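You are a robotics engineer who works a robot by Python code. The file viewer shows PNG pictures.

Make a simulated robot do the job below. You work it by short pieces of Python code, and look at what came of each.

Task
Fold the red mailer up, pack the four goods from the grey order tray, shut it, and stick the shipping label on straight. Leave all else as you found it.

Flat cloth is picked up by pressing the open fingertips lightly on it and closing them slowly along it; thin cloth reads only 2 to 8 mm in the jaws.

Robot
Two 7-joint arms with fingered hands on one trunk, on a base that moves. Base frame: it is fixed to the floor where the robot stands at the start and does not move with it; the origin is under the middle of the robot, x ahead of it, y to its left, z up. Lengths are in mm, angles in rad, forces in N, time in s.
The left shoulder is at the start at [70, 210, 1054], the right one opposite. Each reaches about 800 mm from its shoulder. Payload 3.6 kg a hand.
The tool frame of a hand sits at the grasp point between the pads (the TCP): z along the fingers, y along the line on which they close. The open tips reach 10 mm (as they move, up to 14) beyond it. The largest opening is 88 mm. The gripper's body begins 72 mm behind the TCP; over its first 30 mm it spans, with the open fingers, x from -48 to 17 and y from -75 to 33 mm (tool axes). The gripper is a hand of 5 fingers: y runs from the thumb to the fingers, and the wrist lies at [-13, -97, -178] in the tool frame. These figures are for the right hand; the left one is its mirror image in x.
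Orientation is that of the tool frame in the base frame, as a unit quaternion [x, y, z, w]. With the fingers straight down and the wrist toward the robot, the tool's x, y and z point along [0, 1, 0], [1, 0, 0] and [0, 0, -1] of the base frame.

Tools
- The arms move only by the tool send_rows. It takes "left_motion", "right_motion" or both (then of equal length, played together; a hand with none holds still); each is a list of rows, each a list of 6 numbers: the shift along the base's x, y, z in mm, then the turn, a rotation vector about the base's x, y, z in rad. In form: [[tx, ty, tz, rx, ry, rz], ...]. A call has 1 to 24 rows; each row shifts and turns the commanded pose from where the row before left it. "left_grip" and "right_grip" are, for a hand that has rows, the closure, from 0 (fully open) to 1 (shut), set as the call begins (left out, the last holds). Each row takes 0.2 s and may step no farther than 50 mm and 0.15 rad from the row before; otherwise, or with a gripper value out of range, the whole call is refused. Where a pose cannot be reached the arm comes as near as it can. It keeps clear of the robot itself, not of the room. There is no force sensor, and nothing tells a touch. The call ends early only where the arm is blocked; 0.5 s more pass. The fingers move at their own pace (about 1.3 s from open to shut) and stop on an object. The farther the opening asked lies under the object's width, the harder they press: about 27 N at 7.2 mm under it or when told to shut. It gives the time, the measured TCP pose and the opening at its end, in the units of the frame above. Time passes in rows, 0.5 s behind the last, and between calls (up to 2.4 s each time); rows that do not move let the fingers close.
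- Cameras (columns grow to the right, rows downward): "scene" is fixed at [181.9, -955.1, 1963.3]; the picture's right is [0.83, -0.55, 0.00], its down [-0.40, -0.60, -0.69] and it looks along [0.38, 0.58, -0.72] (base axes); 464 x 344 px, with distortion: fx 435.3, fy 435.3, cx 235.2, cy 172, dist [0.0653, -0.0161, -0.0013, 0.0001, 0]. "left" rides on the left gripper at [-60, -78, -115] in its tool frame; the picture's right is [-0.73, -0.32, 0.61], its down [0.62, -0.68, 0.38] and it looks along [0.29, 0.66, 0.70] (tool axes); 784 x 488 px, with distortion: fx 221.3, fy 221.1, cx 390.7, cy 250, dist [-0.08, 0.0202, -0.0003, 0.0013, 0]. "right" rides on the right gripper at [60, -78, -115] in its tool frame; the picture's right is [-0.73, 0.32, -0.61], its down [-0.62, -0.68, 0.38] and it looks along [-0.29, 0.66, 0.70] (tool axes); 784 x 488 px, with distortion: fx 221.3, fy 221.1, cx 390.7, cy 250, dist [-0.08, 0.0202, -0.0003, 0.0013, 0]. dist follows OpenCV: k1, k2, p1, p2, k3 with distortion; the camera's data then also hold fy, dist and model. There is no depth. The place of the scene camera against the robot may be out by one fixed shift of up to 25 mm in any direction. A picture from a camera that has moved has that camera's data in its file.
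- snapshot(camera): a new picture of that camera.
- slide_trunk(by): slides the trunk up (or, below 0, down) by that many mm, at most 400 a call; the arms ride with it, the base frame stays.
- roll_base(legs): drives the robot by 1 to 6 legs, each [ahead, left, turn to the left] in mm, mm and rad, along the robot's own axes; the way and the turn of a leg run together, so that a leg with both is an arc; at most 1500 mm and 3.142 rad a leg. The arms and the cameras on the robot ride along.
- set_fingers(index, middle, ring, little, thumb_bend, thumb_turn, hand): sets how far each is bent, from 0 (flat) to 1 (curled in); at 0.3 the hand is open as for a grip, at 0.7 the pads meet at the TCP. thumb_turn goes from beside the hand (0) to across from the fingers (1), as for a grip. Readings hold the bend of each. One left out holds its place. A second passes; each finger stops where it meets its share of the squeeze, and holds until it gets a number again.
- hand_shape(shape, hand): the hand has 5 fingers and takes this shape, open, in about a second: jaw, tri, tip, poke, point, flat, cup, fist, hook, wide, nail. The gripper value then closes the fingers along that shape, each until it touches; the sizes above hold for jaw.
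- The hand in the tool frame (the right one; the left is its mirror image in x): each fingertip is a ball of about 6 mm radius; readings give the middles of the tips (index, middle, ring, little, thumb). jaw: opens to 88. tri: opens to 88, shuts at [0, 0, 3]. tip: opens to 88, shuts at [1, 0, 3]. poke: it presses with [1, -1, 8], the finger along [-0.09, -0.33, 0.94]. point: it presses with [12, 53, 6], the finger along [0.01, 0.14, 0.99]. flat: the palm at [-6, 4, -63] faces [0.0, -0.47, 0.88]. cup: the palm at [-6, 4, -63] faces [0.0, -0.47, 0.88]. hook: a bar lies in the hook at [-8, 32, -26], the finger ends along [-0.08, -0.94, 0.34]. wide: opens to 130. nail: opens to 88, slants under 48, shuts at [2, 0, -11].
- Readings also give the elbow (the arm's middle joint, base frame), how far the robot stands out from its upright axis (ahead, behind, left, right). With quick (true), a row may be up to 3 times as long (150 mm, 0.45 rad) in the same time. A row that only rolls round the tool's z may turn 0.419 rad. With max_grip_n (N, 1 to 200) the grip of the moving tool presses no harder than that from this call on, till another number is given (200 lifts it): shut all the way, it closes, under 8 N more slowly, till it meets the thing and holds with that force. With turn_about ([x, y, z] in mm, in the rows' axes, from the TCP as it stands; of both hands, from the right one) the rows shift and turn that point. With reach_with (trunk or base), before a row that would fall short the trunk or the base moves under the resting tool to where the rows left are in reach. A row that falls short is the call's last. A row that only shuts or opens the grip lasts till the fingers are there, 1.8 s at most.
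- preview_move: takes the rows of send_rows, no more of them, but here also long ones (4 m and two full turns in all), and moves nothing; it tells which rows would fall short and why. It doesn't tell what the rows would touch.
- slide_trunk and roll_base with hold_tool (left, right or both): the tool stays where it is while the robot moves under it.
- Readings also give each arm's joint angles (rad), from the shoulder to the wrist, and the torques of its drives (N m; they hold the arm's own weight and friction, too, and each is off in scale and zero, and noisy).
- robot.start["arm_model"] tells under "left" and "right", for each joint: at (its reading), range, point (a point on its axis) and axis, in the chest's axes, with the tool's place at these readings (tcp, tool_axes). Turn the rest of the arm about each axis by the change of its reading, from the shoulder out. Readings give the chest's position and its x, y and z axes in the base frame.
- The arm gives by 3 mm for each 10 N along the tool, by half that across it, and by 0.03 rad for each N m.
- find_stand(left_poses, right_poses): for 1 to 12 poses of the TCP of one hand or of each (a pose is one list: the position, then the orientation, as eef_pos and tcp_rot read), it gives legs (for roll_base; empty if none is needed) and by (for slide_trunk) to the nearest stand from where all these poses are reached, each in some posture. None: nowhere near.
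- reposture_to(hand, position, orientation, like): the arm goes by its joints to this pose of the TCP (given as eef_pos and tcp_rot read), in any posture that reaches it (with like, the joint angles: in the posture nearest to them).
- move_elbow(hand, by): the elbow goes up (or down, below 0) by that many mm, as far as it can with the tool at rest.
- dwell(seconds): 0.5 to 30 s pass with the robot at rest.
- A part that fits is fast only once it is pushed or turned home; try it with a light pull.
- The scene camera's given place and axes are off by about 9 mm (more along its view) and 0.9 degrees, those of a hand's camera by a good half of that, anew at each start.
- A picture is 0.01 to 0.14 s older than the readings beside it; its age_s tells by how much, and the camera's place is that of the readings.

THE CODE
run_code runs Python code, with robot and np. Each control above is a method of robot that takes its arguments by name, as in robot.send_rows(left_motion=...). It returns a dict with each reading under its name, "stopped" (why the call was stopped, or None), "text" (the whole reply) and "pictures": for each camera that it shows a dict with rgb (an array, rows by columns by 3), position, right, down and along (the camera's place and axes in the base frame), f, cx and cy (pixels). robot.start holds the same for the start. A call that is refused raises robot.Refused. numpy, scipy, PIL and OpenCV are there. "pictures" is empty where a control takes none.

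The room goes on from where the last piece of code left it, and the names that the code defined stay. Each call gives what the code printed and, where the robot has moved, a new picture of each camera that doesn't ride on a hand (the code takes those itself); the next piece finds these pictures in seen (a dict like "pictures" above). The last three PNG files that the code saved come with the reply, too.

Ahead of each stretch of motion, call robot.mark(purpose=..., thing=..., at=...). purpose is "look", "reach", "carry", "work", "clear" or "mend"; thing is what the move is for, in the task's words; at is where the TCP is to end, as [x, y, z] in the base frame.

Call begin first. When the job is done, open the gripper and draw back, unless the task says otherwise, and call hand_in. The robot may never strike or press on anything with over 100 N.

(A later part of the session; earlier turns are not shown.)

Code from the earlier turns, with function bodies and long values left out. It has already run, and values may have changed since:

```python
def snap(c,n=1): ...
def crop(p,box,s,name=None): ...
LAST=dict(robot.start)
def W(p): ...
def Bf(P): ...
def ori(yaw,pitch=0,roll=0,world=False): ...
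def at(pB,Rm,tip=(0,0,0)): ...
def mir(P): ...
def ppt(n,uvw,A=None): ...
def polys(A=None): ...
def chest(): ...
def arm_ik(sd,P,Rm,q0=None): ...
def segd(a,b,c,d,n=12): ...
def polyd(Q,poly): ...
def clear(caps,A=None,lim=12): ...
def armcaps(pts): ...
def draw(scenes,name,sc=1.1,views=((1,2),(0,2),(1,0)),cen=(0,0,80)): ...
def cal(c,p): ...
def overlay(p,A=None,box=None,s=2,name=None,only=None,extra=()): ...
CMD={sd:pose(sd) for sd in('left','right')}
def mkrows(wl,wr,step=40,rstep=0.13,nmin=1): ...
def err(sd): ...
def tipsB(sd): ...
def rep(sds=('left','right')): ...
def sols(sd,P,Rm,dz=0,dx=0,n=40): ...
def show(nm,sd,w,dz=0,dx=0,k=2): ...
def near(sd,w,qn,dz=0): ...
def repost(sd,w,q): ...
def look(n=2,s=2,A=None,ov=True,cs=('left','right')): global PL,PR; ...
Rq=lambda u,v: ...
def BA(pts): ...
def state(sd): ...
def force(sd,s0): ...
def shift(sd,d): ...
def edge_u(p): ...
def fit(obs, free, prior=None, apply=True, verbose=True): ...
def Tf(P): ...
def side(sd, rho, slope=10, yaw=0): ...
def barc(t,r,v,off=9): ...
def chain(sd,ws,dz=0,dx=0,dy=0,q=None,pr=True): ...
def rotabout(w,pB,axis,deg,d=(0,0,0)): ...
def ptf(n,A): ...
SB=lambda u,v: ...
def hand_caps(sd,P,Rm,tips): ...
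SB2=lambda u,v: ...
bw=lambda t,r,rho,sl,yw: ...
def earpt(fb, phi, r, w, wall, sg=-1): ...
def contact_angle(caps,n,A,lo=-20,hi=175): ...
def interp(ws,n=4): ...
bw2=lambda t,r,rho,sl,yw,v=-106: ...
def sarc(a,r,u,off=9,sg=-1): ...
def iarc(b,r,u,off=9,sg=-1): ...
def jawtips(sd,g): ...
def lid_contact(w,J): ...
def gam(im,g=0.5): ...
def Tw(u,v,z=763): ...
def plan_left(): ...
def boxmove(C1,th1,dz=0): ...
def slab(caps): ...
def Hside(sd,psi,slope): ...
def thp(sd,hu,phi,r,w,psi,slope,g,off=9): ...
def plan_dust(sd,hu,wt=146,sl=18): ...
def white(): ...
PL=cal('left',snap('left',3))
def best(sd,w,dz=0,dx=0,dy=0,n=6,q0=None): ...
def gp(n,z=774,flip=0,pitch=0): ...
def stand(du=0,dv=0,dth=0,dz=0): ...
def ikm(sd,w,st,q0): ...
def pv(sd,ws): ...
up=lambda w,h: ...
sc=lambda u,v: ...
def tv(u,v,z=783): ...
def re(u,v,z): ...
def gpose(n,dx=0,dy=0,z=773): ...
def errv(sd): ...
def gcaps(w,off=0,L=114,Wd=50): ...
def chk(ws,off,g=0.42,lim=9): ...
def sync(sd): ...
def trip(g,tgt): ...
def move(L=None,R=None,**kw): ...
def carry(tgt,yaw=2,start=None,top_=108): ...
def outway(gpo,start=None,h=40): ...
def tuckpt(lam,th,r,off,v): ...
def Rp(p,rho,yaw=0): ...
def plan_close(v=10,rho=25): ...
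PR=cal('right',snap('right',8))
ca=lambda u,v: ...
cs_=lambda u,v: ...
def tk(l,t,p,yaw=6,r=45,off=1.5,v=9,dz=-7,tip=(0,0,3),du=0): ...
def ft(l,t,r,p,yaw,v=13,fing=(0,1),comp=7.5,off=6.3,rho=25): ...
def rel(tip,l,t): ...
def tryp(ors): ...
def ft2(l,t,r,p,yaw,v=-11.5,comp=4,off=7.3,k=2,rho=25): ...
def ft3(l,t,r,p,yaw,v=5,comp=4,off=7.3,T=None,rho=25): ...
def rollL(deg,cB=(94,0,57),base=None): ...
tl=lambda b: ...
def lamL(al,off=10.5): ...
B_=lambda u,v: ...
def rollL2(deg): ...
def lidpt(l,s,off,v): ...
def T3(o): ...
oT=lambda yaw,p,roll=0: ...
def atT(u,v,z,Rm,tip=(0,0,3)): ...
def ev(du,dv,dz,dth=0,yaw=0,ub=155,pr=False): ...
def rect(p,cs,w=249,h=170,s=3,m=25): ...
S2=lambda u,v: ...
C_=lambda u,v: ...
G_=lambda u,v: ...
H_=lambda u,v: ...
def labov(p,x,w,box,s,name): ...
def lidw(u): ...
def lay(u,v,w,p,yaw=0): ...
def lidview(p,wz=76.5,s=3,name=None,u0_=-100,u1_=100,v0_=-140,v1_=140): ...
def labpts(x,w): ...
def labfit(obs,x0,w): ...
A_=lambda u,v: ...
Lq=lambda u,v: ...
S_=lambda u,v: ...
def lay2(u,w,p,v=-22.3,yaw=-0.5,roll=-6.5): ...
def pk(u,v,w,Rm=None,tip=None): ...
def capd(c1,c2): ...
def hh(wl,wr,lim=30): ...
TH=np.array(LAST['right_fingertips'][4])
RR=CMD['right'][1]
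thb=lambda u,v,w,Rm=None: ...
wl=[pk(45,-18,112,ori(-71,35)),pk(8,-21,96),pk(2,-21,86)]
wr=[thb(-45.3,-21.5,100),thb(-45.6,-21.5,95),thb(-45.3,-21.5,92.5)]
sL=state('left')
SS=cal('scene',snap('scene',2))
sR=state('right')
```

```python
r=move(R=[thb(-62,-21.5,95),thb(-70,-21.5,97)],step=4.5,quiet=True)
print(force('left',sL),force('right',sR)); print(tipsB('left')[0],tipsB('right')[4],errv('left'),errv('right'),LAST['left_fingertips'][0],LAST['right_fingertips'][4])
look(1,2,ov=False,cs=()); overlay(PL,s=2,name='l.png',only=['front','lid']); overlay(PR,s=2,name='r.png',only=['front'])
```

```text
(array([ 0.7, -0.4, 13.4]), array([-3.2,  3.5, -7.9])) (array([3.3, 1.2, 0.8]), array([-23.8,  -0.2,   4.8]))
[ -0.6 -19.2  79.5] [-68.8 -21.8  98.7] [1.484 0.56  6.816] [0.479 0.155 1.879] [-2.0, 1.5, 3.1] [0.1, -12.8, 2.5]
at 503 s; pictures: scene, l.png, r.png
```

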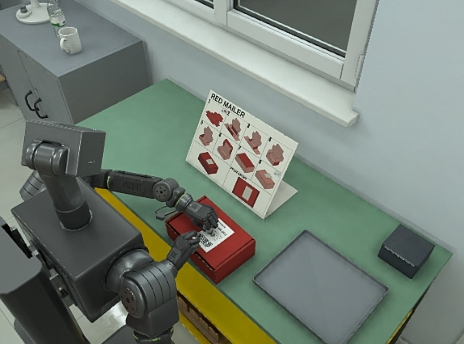

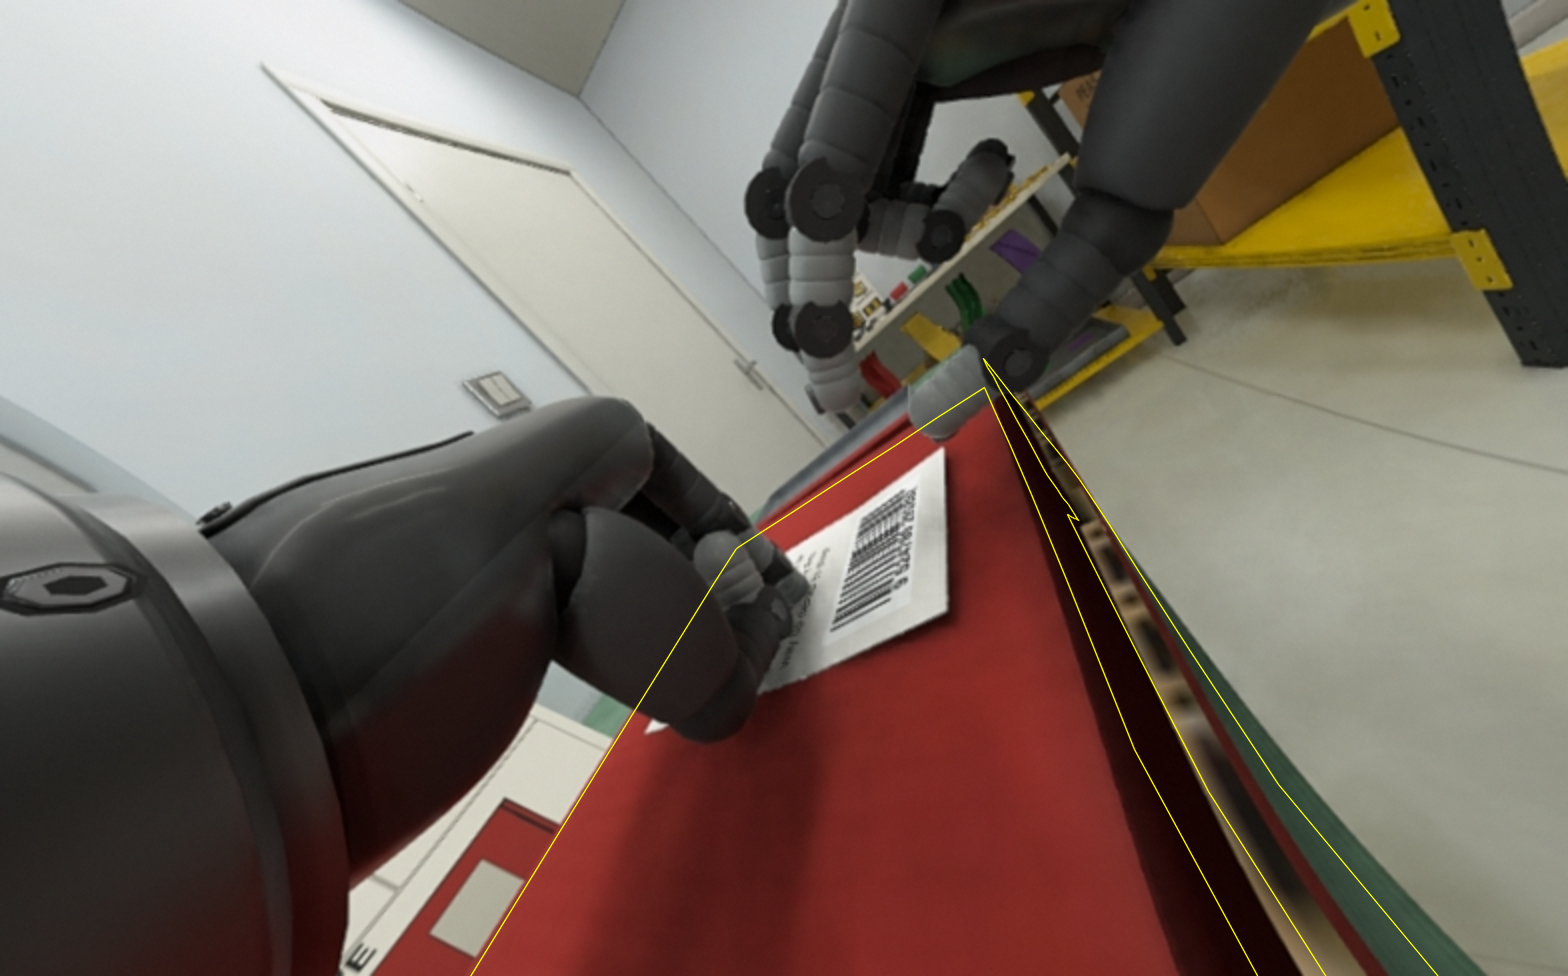

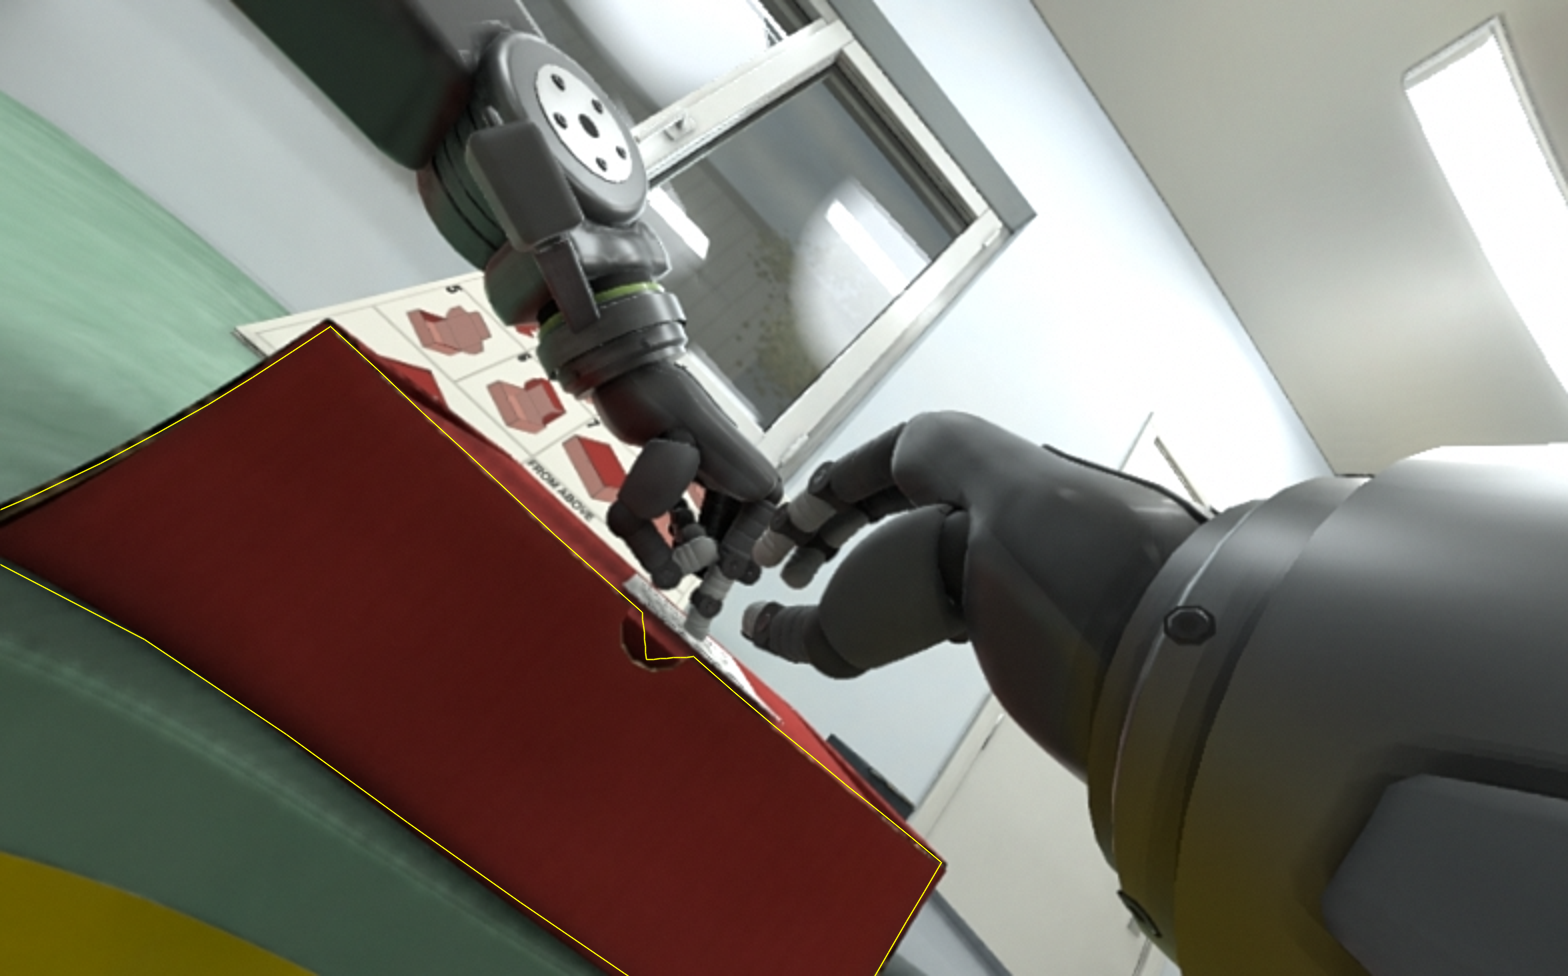

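```python
wr=[thb(-85,-45,112),thb(-95,-100,135),thb(-95,-170,165,ori(-0.5,55))]
wl=[pk(-3,-19,86),pk(-22,-19,89),pk(-39,-19,85)]
chain('right',wr); chain('left',wl)
for a,b in zip(wl,wr): print(hh(a,b,30), clear(hand_caps('right',*b,LAST['right_fingertips']),lim=12))
```

```text
[-0.42  0.54 -0.94  2.4  -1.7  -0.92  1.38] err 0.0 0.0 mg 0.11 elb [ -335. -1199.] 868.0 wr [-190. -946.] 887.0
[-0.59  0.69 -0.77  2.51 -1.75 -0.89  1.53] err 8.2 0.018 mg 0.0 elb [ -360. -1243.] 908.0 wr [-201. -997.] 898.0
[-0.94  0.36 -0.27  2.51 -1.94 -0.55  1.9 ] err 49.7 0.11 mg 0.0 elb [ -456. -1165.] 933.0 wr [ -197. -1036.] 891.0
[ 0.63  0.71 -1.1   2.03  1.41 -0.47 -0.56] err 0.1 0.0 mg 0.49 elb [ -90. -460.] 933.0 wr [  62. -710.] 941.0
[ 0.6   0.73 -1.1   2.1   1.31 -0.47 -0.47] err 0.0 0.0 mg 0.41 elb [ -98. -453.] 932.0 wr [  43. -709.] 944.0
[ 0.56  0.75 -1.1   2.15  1.23 -0.46 -0.42] err 0.0 0.0 mg 0.37 elb [-108. -449.] 929.0 wr [  26. -708.] 940.0
{} {}
{} {}
{} {}
at 503 s; pictures: none, as the robot has not moved
```

```python
wr=[thb(-78,-30,103),thb(-82,-45,110),thb(-84,-60,116)]
chain('right',wr)
robot.mark(purpose='work',thing='shipping label (press its near end down)',at=[float(x) for x in pk(-40,-20,72.5)[0]])
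r=move(L=wl,R=wr,step=25,quiet=True)
sL2=state('left')
r=move(L=[pk(-40,-20,78),pk(-40,-20,72.5)],step=3.5,quiet=True)
print(force('left',sL2)); print(tipsB('left')[0],errv('left'),LAST['left_fingertips'][0])
SS=cal('scene',snap('scene',2)); look(1,2,ov=False,cs=()); overlay(PL,s=2,name='l.png',only=[]); crop(PR,(260,200,460,400),5,'r.png'); overlay(SS,box=(130,160,300,310),s=6,name='s.png',only=['front','lid','back','outR','outL'])
```

```text
[-0.39  0.48 -0.96  2.34 -1.7  -0.91  1.38] err 0.0 0.0 mg 0.17 elb [ -330. -1183.] 858.0 wr [-182. -931.] 878.0
[-0.41  0.53 -0.94  2.39 -1.7  -0.92  1.39] err 0.0 0.0 mg 0.12 elb [ -333. -1199.] 867.0 wr [-187. -946.] 885.0
[-0.44  0.59 -0.91  2.44 -1.68 -0.93  1.4 ] err 0.0 0.0 mg 0.08 elb [ -335. -1214.] 877.0 wr [-190. -961.] 891.0
(array([-0.2,  5.3, 12.8]), array([-1.6, -1.1, -6.5]))
[-41.2 -18.3  77.2] [-0.651  0.765  4.716] [-2.2, 0.2, 2.4]
at 506 s; pictures: scene, l.png, r.png, s.png
```

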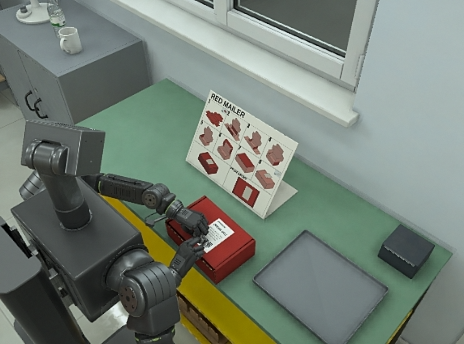

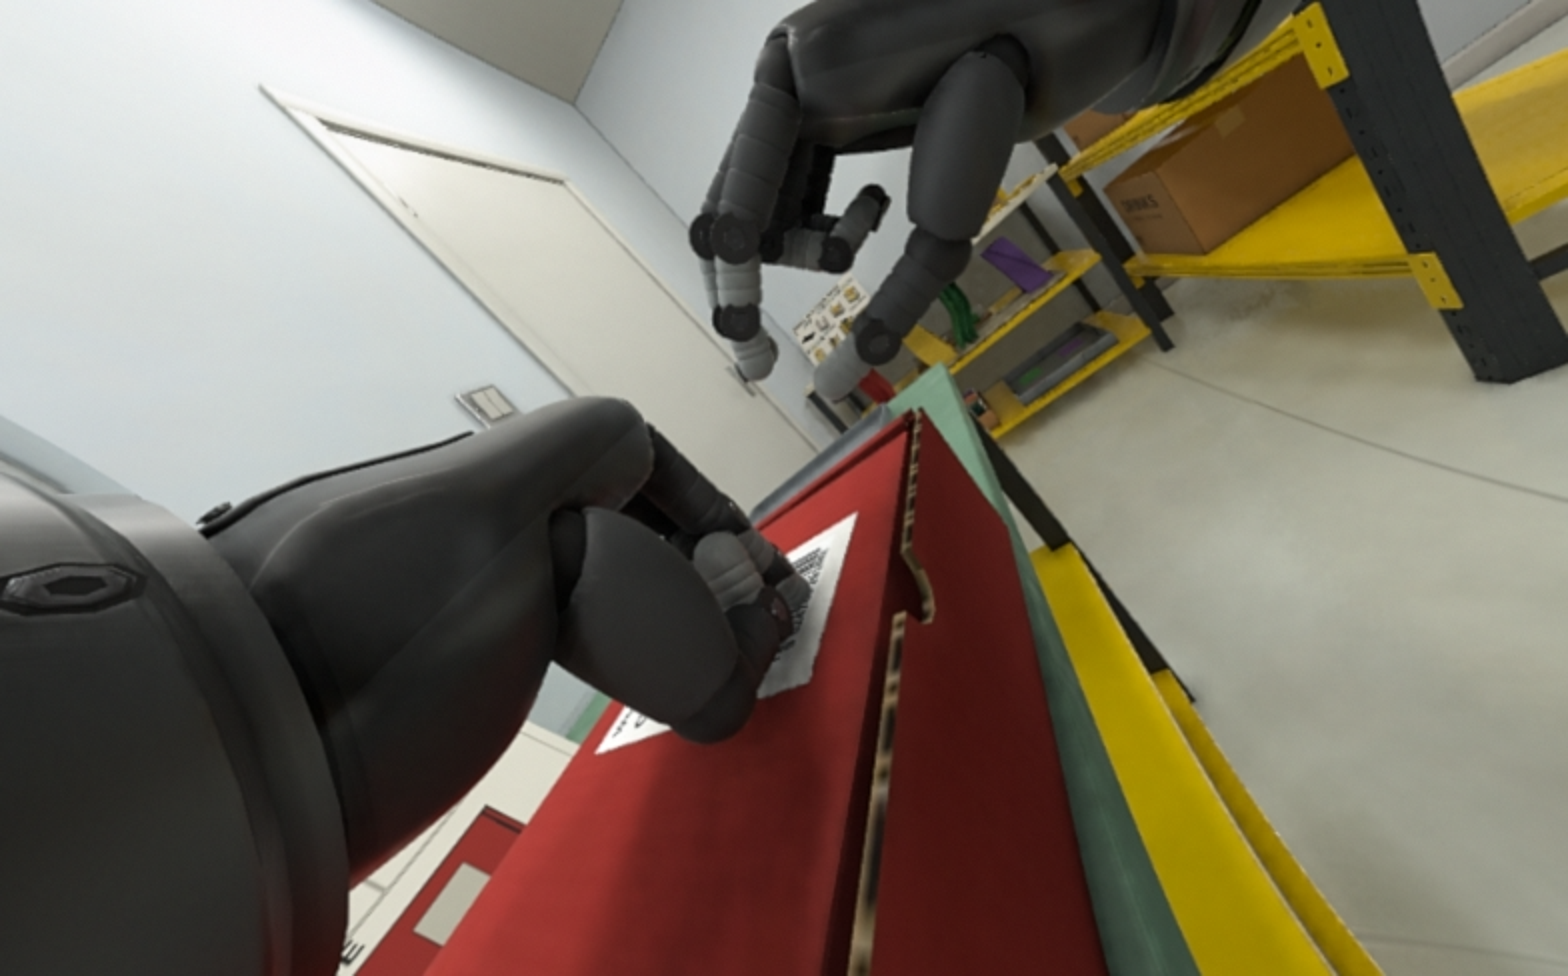

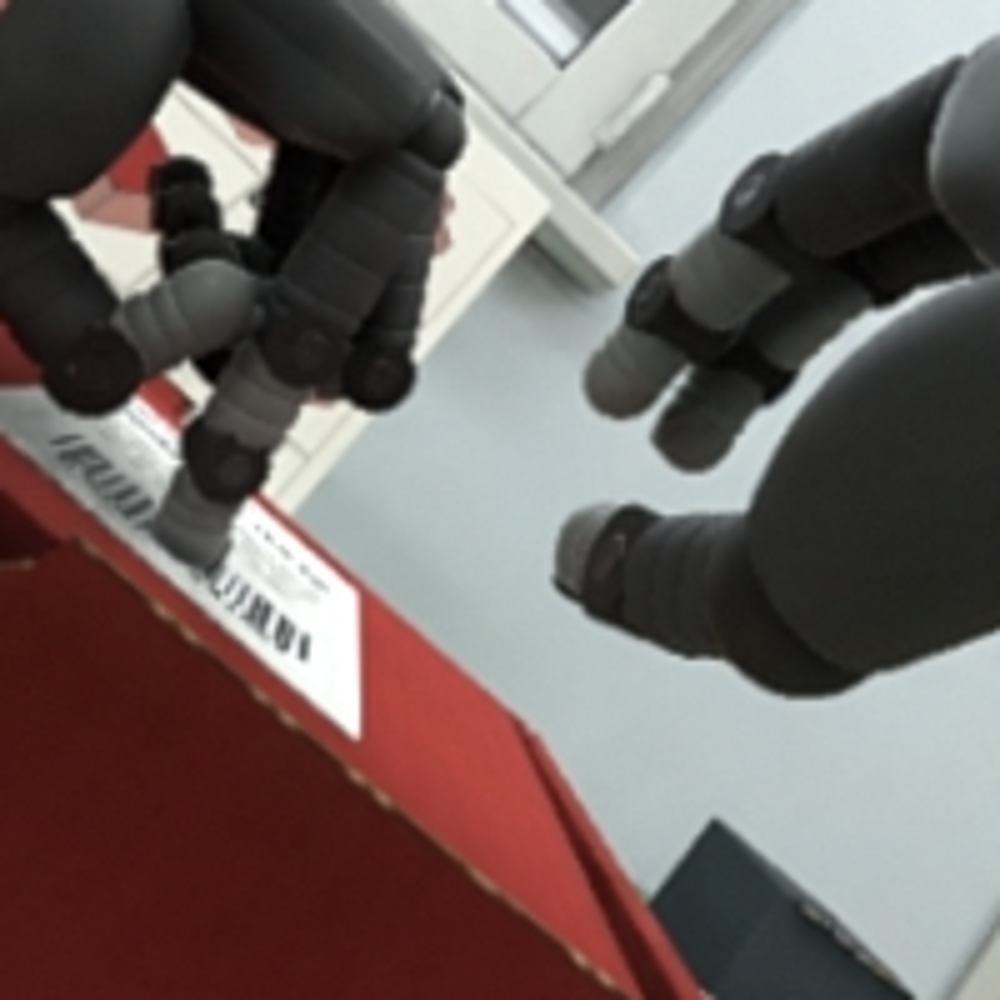

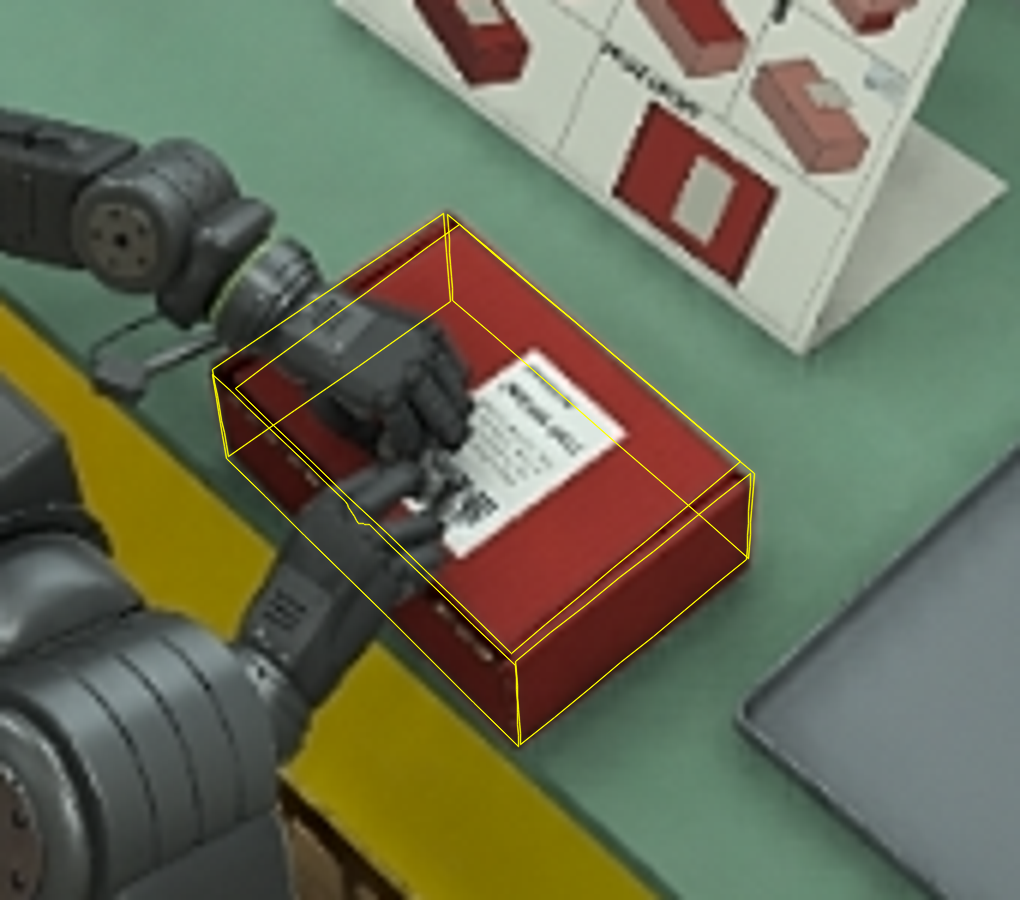

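```python
robot.mark(purpose='work',thing='shipping label (rub it down)',at=[float(x) for x in pk(42,-21,77.5)[0]])
r=move(L=[pk(-36,-20,74),pk(0,-21,75.8),pk(42,-21,77.5)],step=10,quiet=True)
print(force('left',sL)); print(tipsB('left')[0],errv('left'),LAST['left_fingertips'][0])
SS=cal('scene',snap('scene',2)); look(1,2,ov=False,cs=()); overlay(PL,s=2,name='l.png',only=[]); crop(PR,(220,170,460,400),5,'r.png'); overlay(SS,box=(130,160,300,310),s=6,name='s.png',only=['front','lid','back','outR','outL'])
```

```text
(array([-4.3,  1.3,  6.3]), array([39.8,  1. , -9.1]))
[ 40.3 -23.   78.5] [-1.807 -1.419  1.216] [-1.6, 1.7, 3.7]
at 508 s; pictures: scene, l.png, r.png, s.png
```

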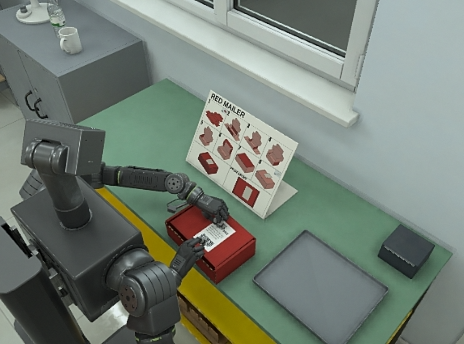

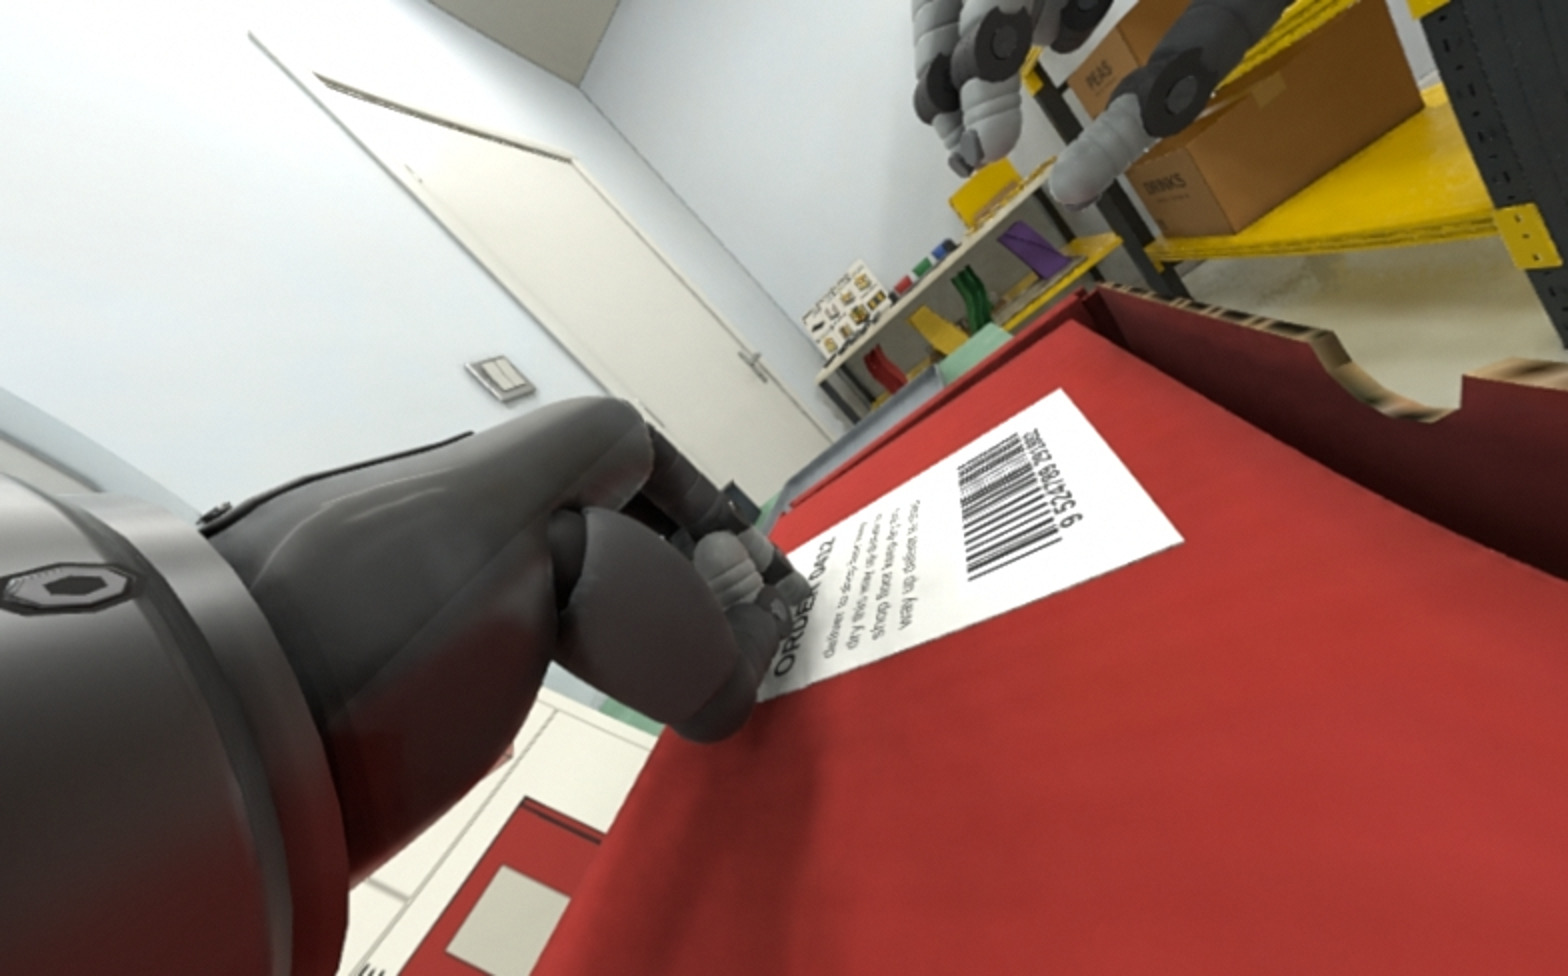

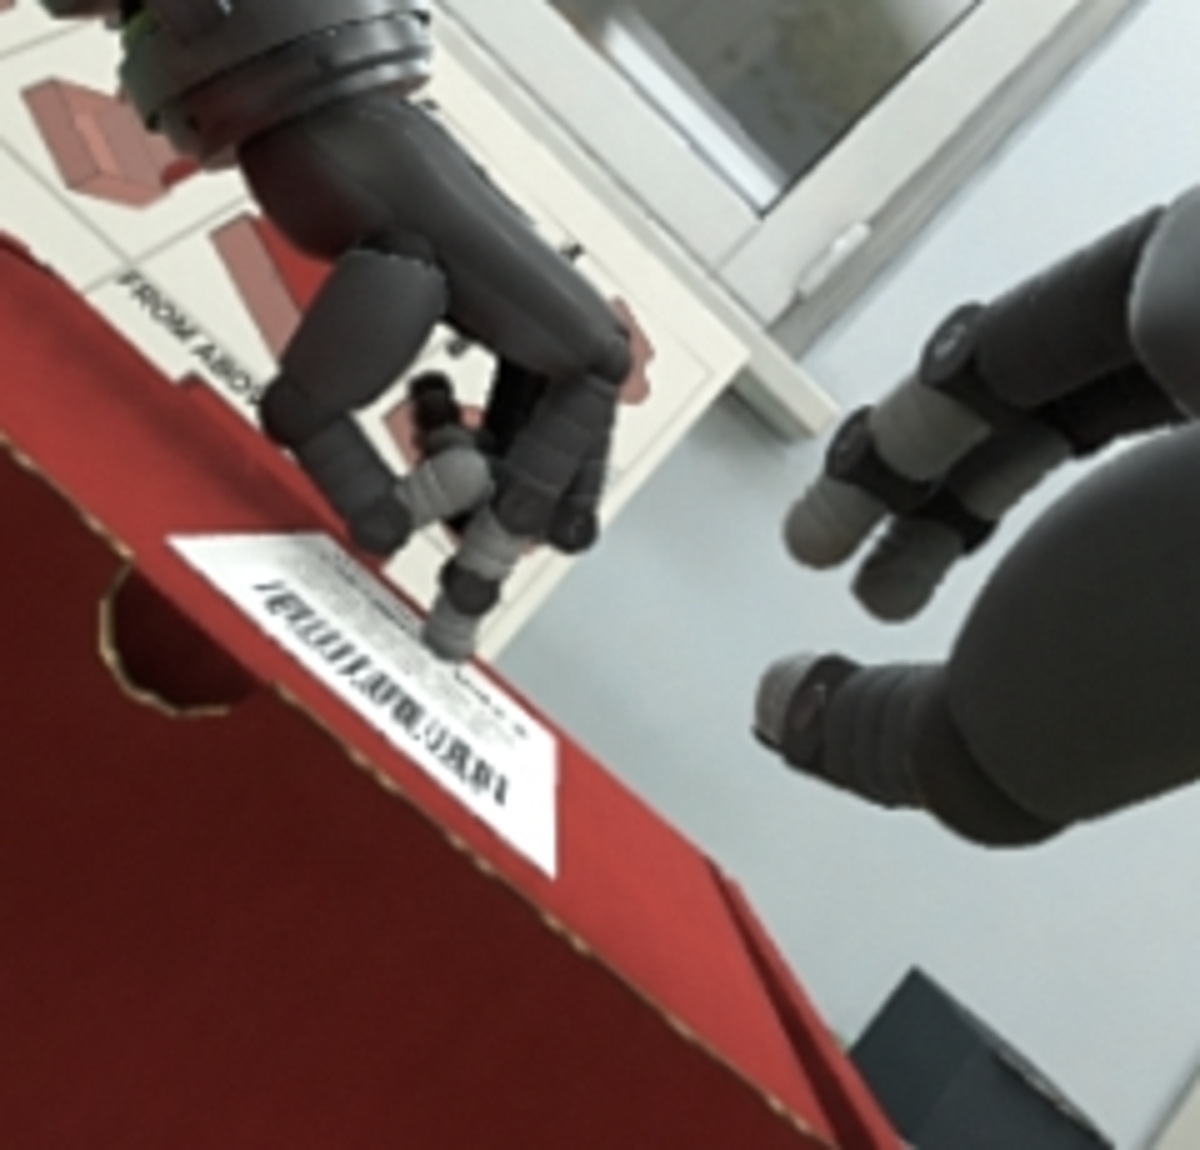

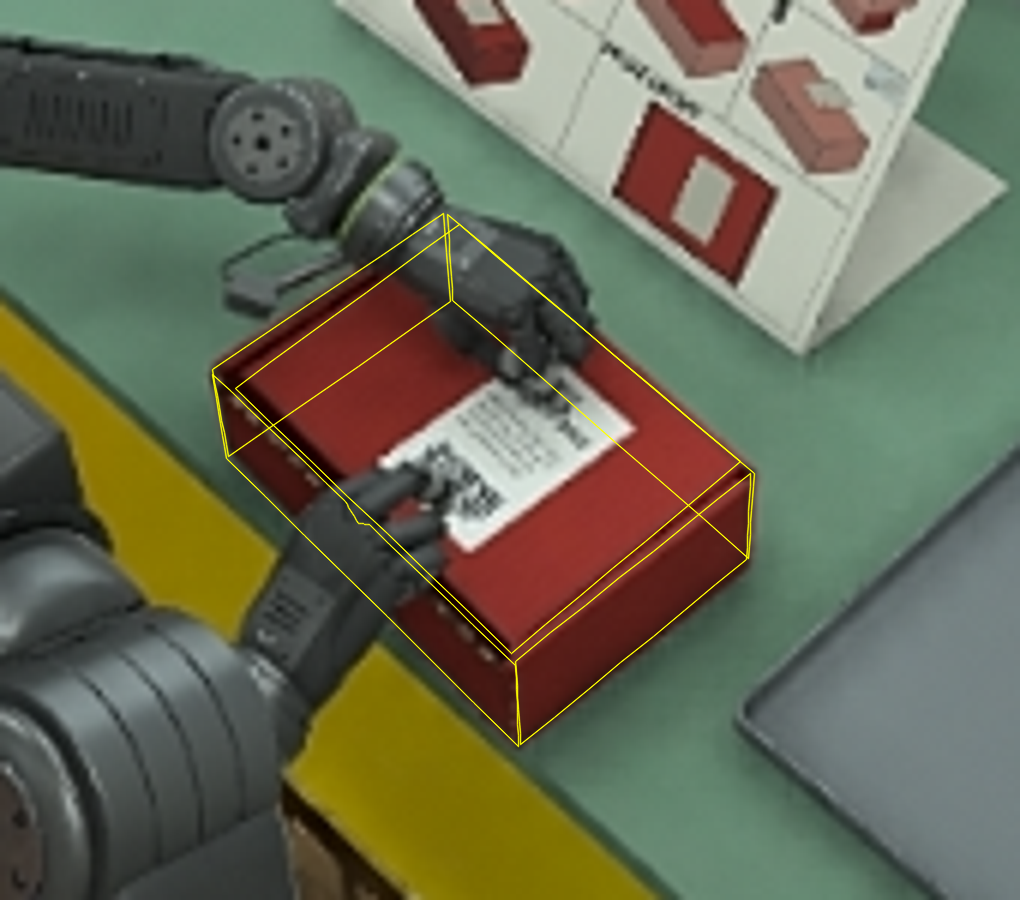

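```python
SS=cal('scene',snap('scene',4)); look(2,2,ov=False,cs=())
overlay(PL,s=2,name='l.png',only=['front','lid','back','outR','inR']); overlay(PR,s=2,name='r.png',only=['front','lid','back','outR','outL'])
crop(SS,(155,180,270,295),9,'s.png')
for n in['lid','back','front','tuck']: print(n,Bf(polys()[n]).round(1).tolist())
```

```text
lid [[84.8, -114.0, 76.5], [84.8, 114.0, 76.5], [-76.0, 114.0, 67.8], [-76.0, -114.0, 67.8]]
back [[83.5, -124.5, 0.0], [83.5, 124.5, 0.0], [84.8, 124.5, 76.5], [84.8, -124.5, 76.5]]
front [[-83.5, -124.5, 0.0], [-83.5, 124.5, 0.0], [-82.1, 124.5, 75.5], [-82.1, 10.0, 75.5], [-82.2, 0.0, 66.5], [-82.1, -10.0, 75.5], [-82.1, -124.5, 75.5]]
tuck [[-76.0, -110.0, 67.8], [-76.0, 110.0, 67.8], [-72.9, 110.0, 10.8], [-72.2, 96.0, -2.1], [-72.2, -96.0, -2.1], [-72.9, -110.0, 10.8]]
at 508 s; pictures: l.png, r.png, s.png
```

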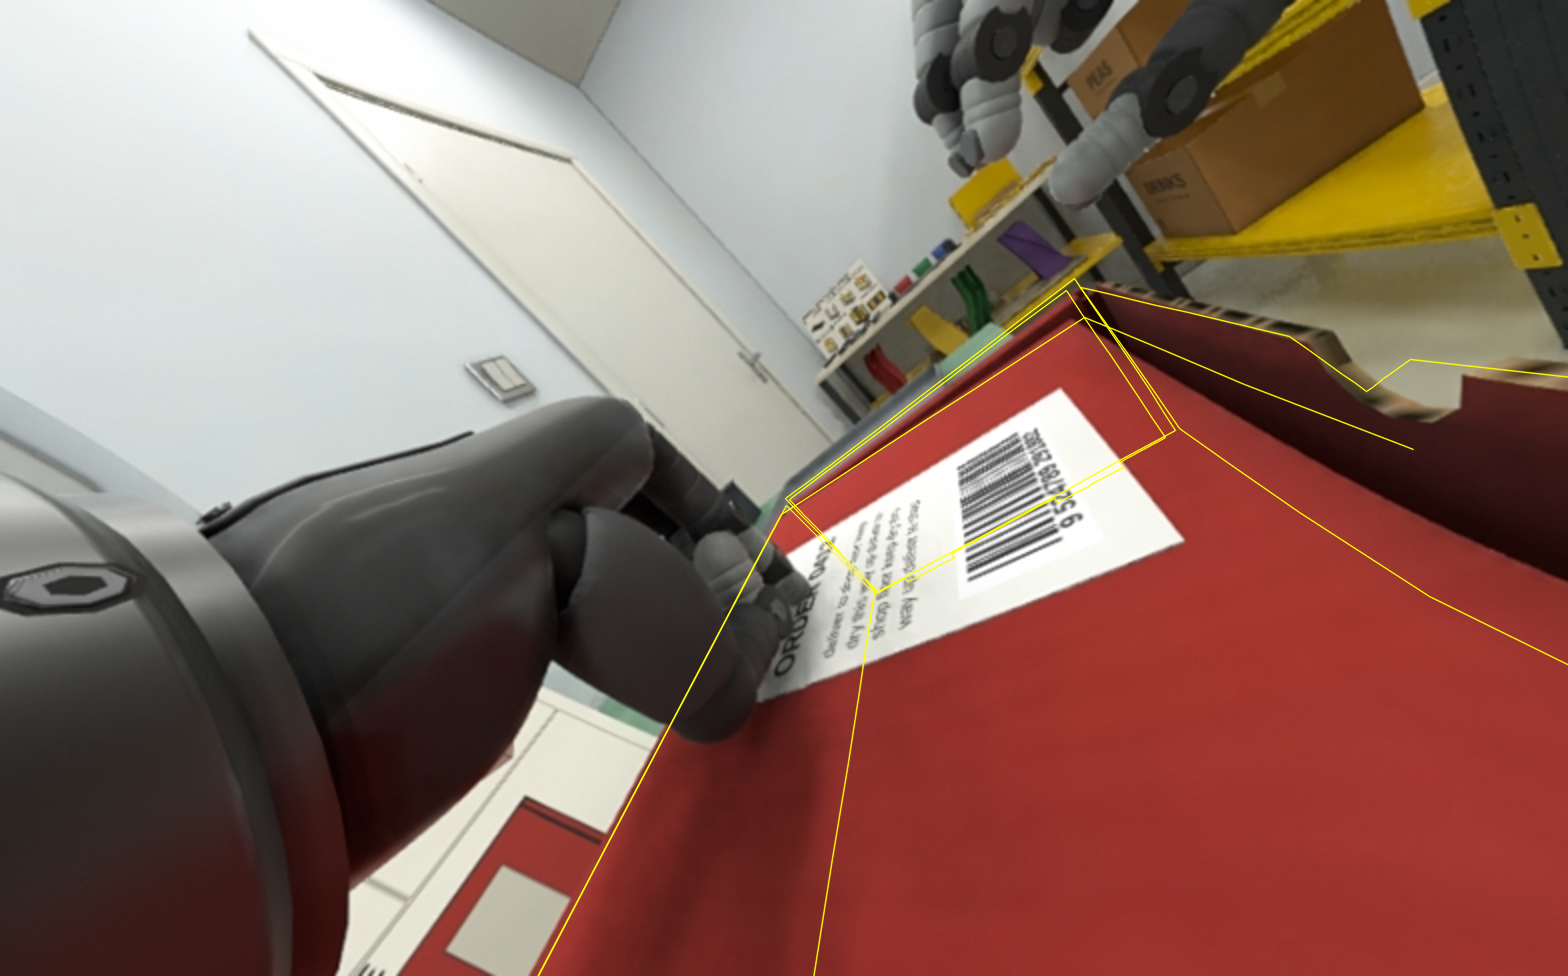

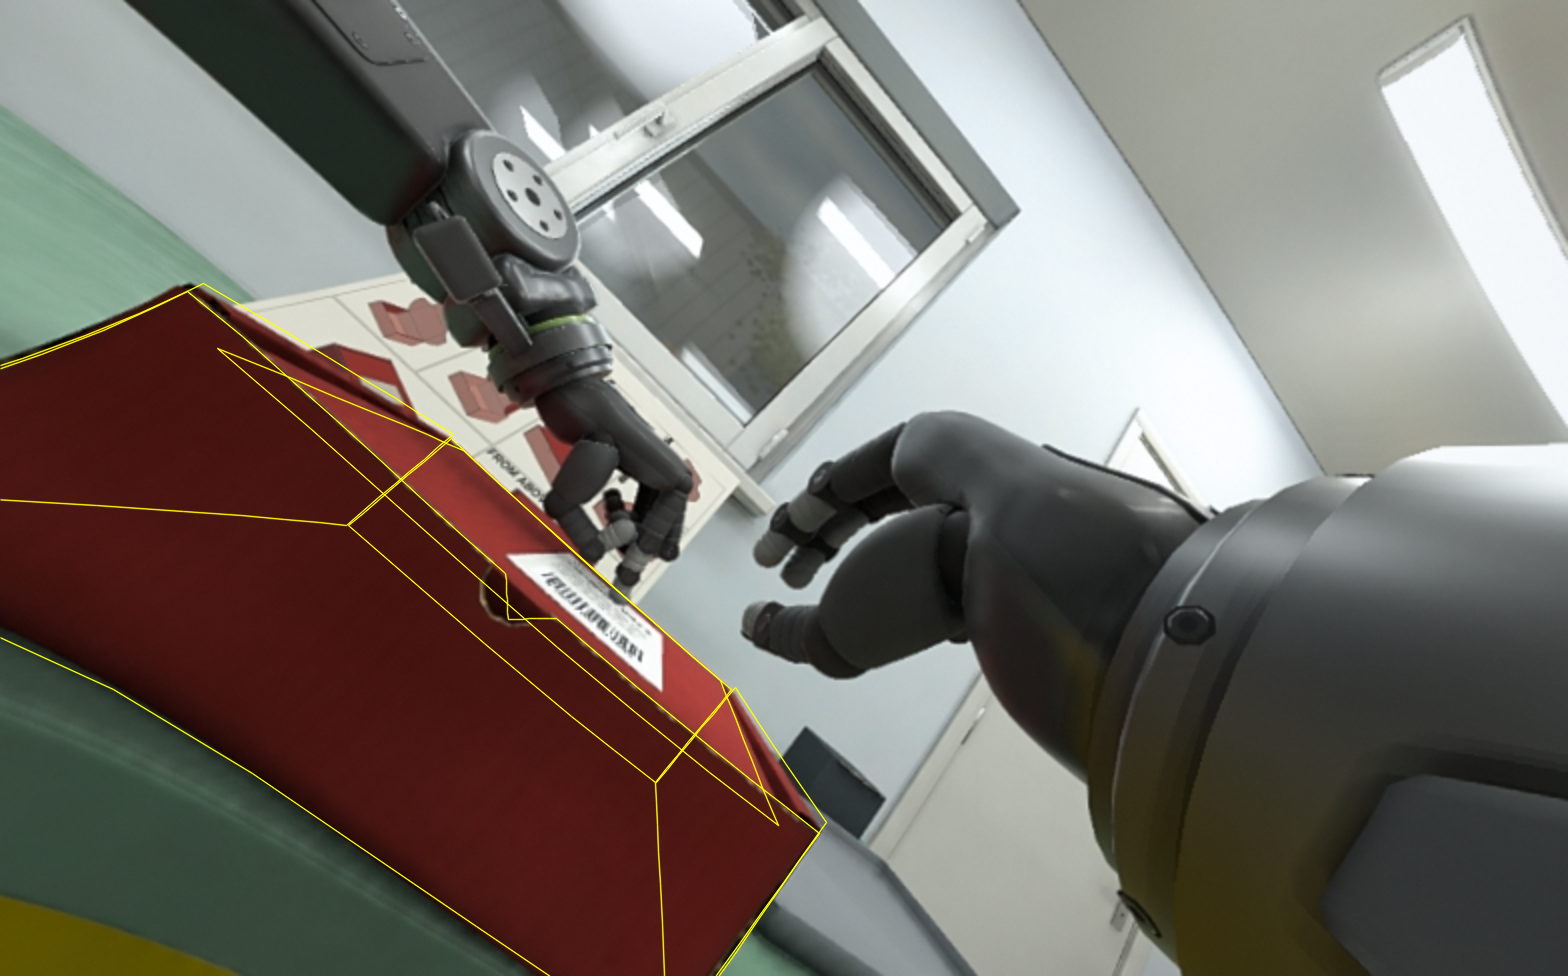

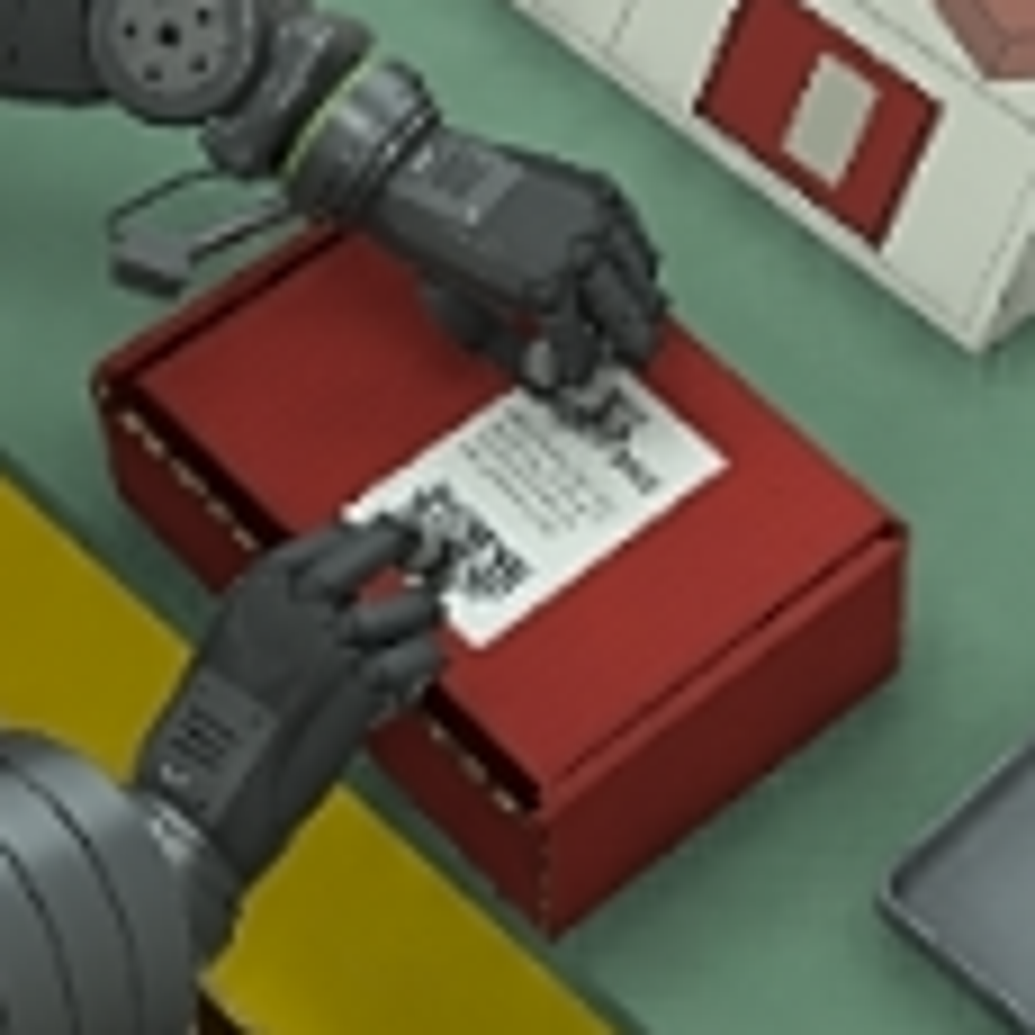

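```python
robot.mark(purpose='work',thing='shipping label (rub back, draws the lid home)',at=[float(x) for x in pk(24,-21,76.5)[0]])
r=move(L=[pk(24,-21,76.5)],step=6,quiet=True)
print(force('left',sL)); print(tipsB('left')[0],errv('left'),LAST['left_fingertips'][0])
SS=cal('scene',snap('scene',3)); look(1,2,ov=False,cs=())
overlay(PL,s=2,name='l.png',only=['front','lid','back']); overlay(PR,s=2,name='r.png',only=['front','lid','back'])
crop(SS,(155,180,270,295),9,'s.png')
```

```text
(array([ 2.9, -0.4,  4.8]), array([ 22.7,   1.2, -10.5]))
[ 27.2 -24.3  78.4] [1.326 0.069 0.916] [-0.7, 4.4, 4.2]
at 510 s; pictures: scene, l.png, r.png, s.png
```

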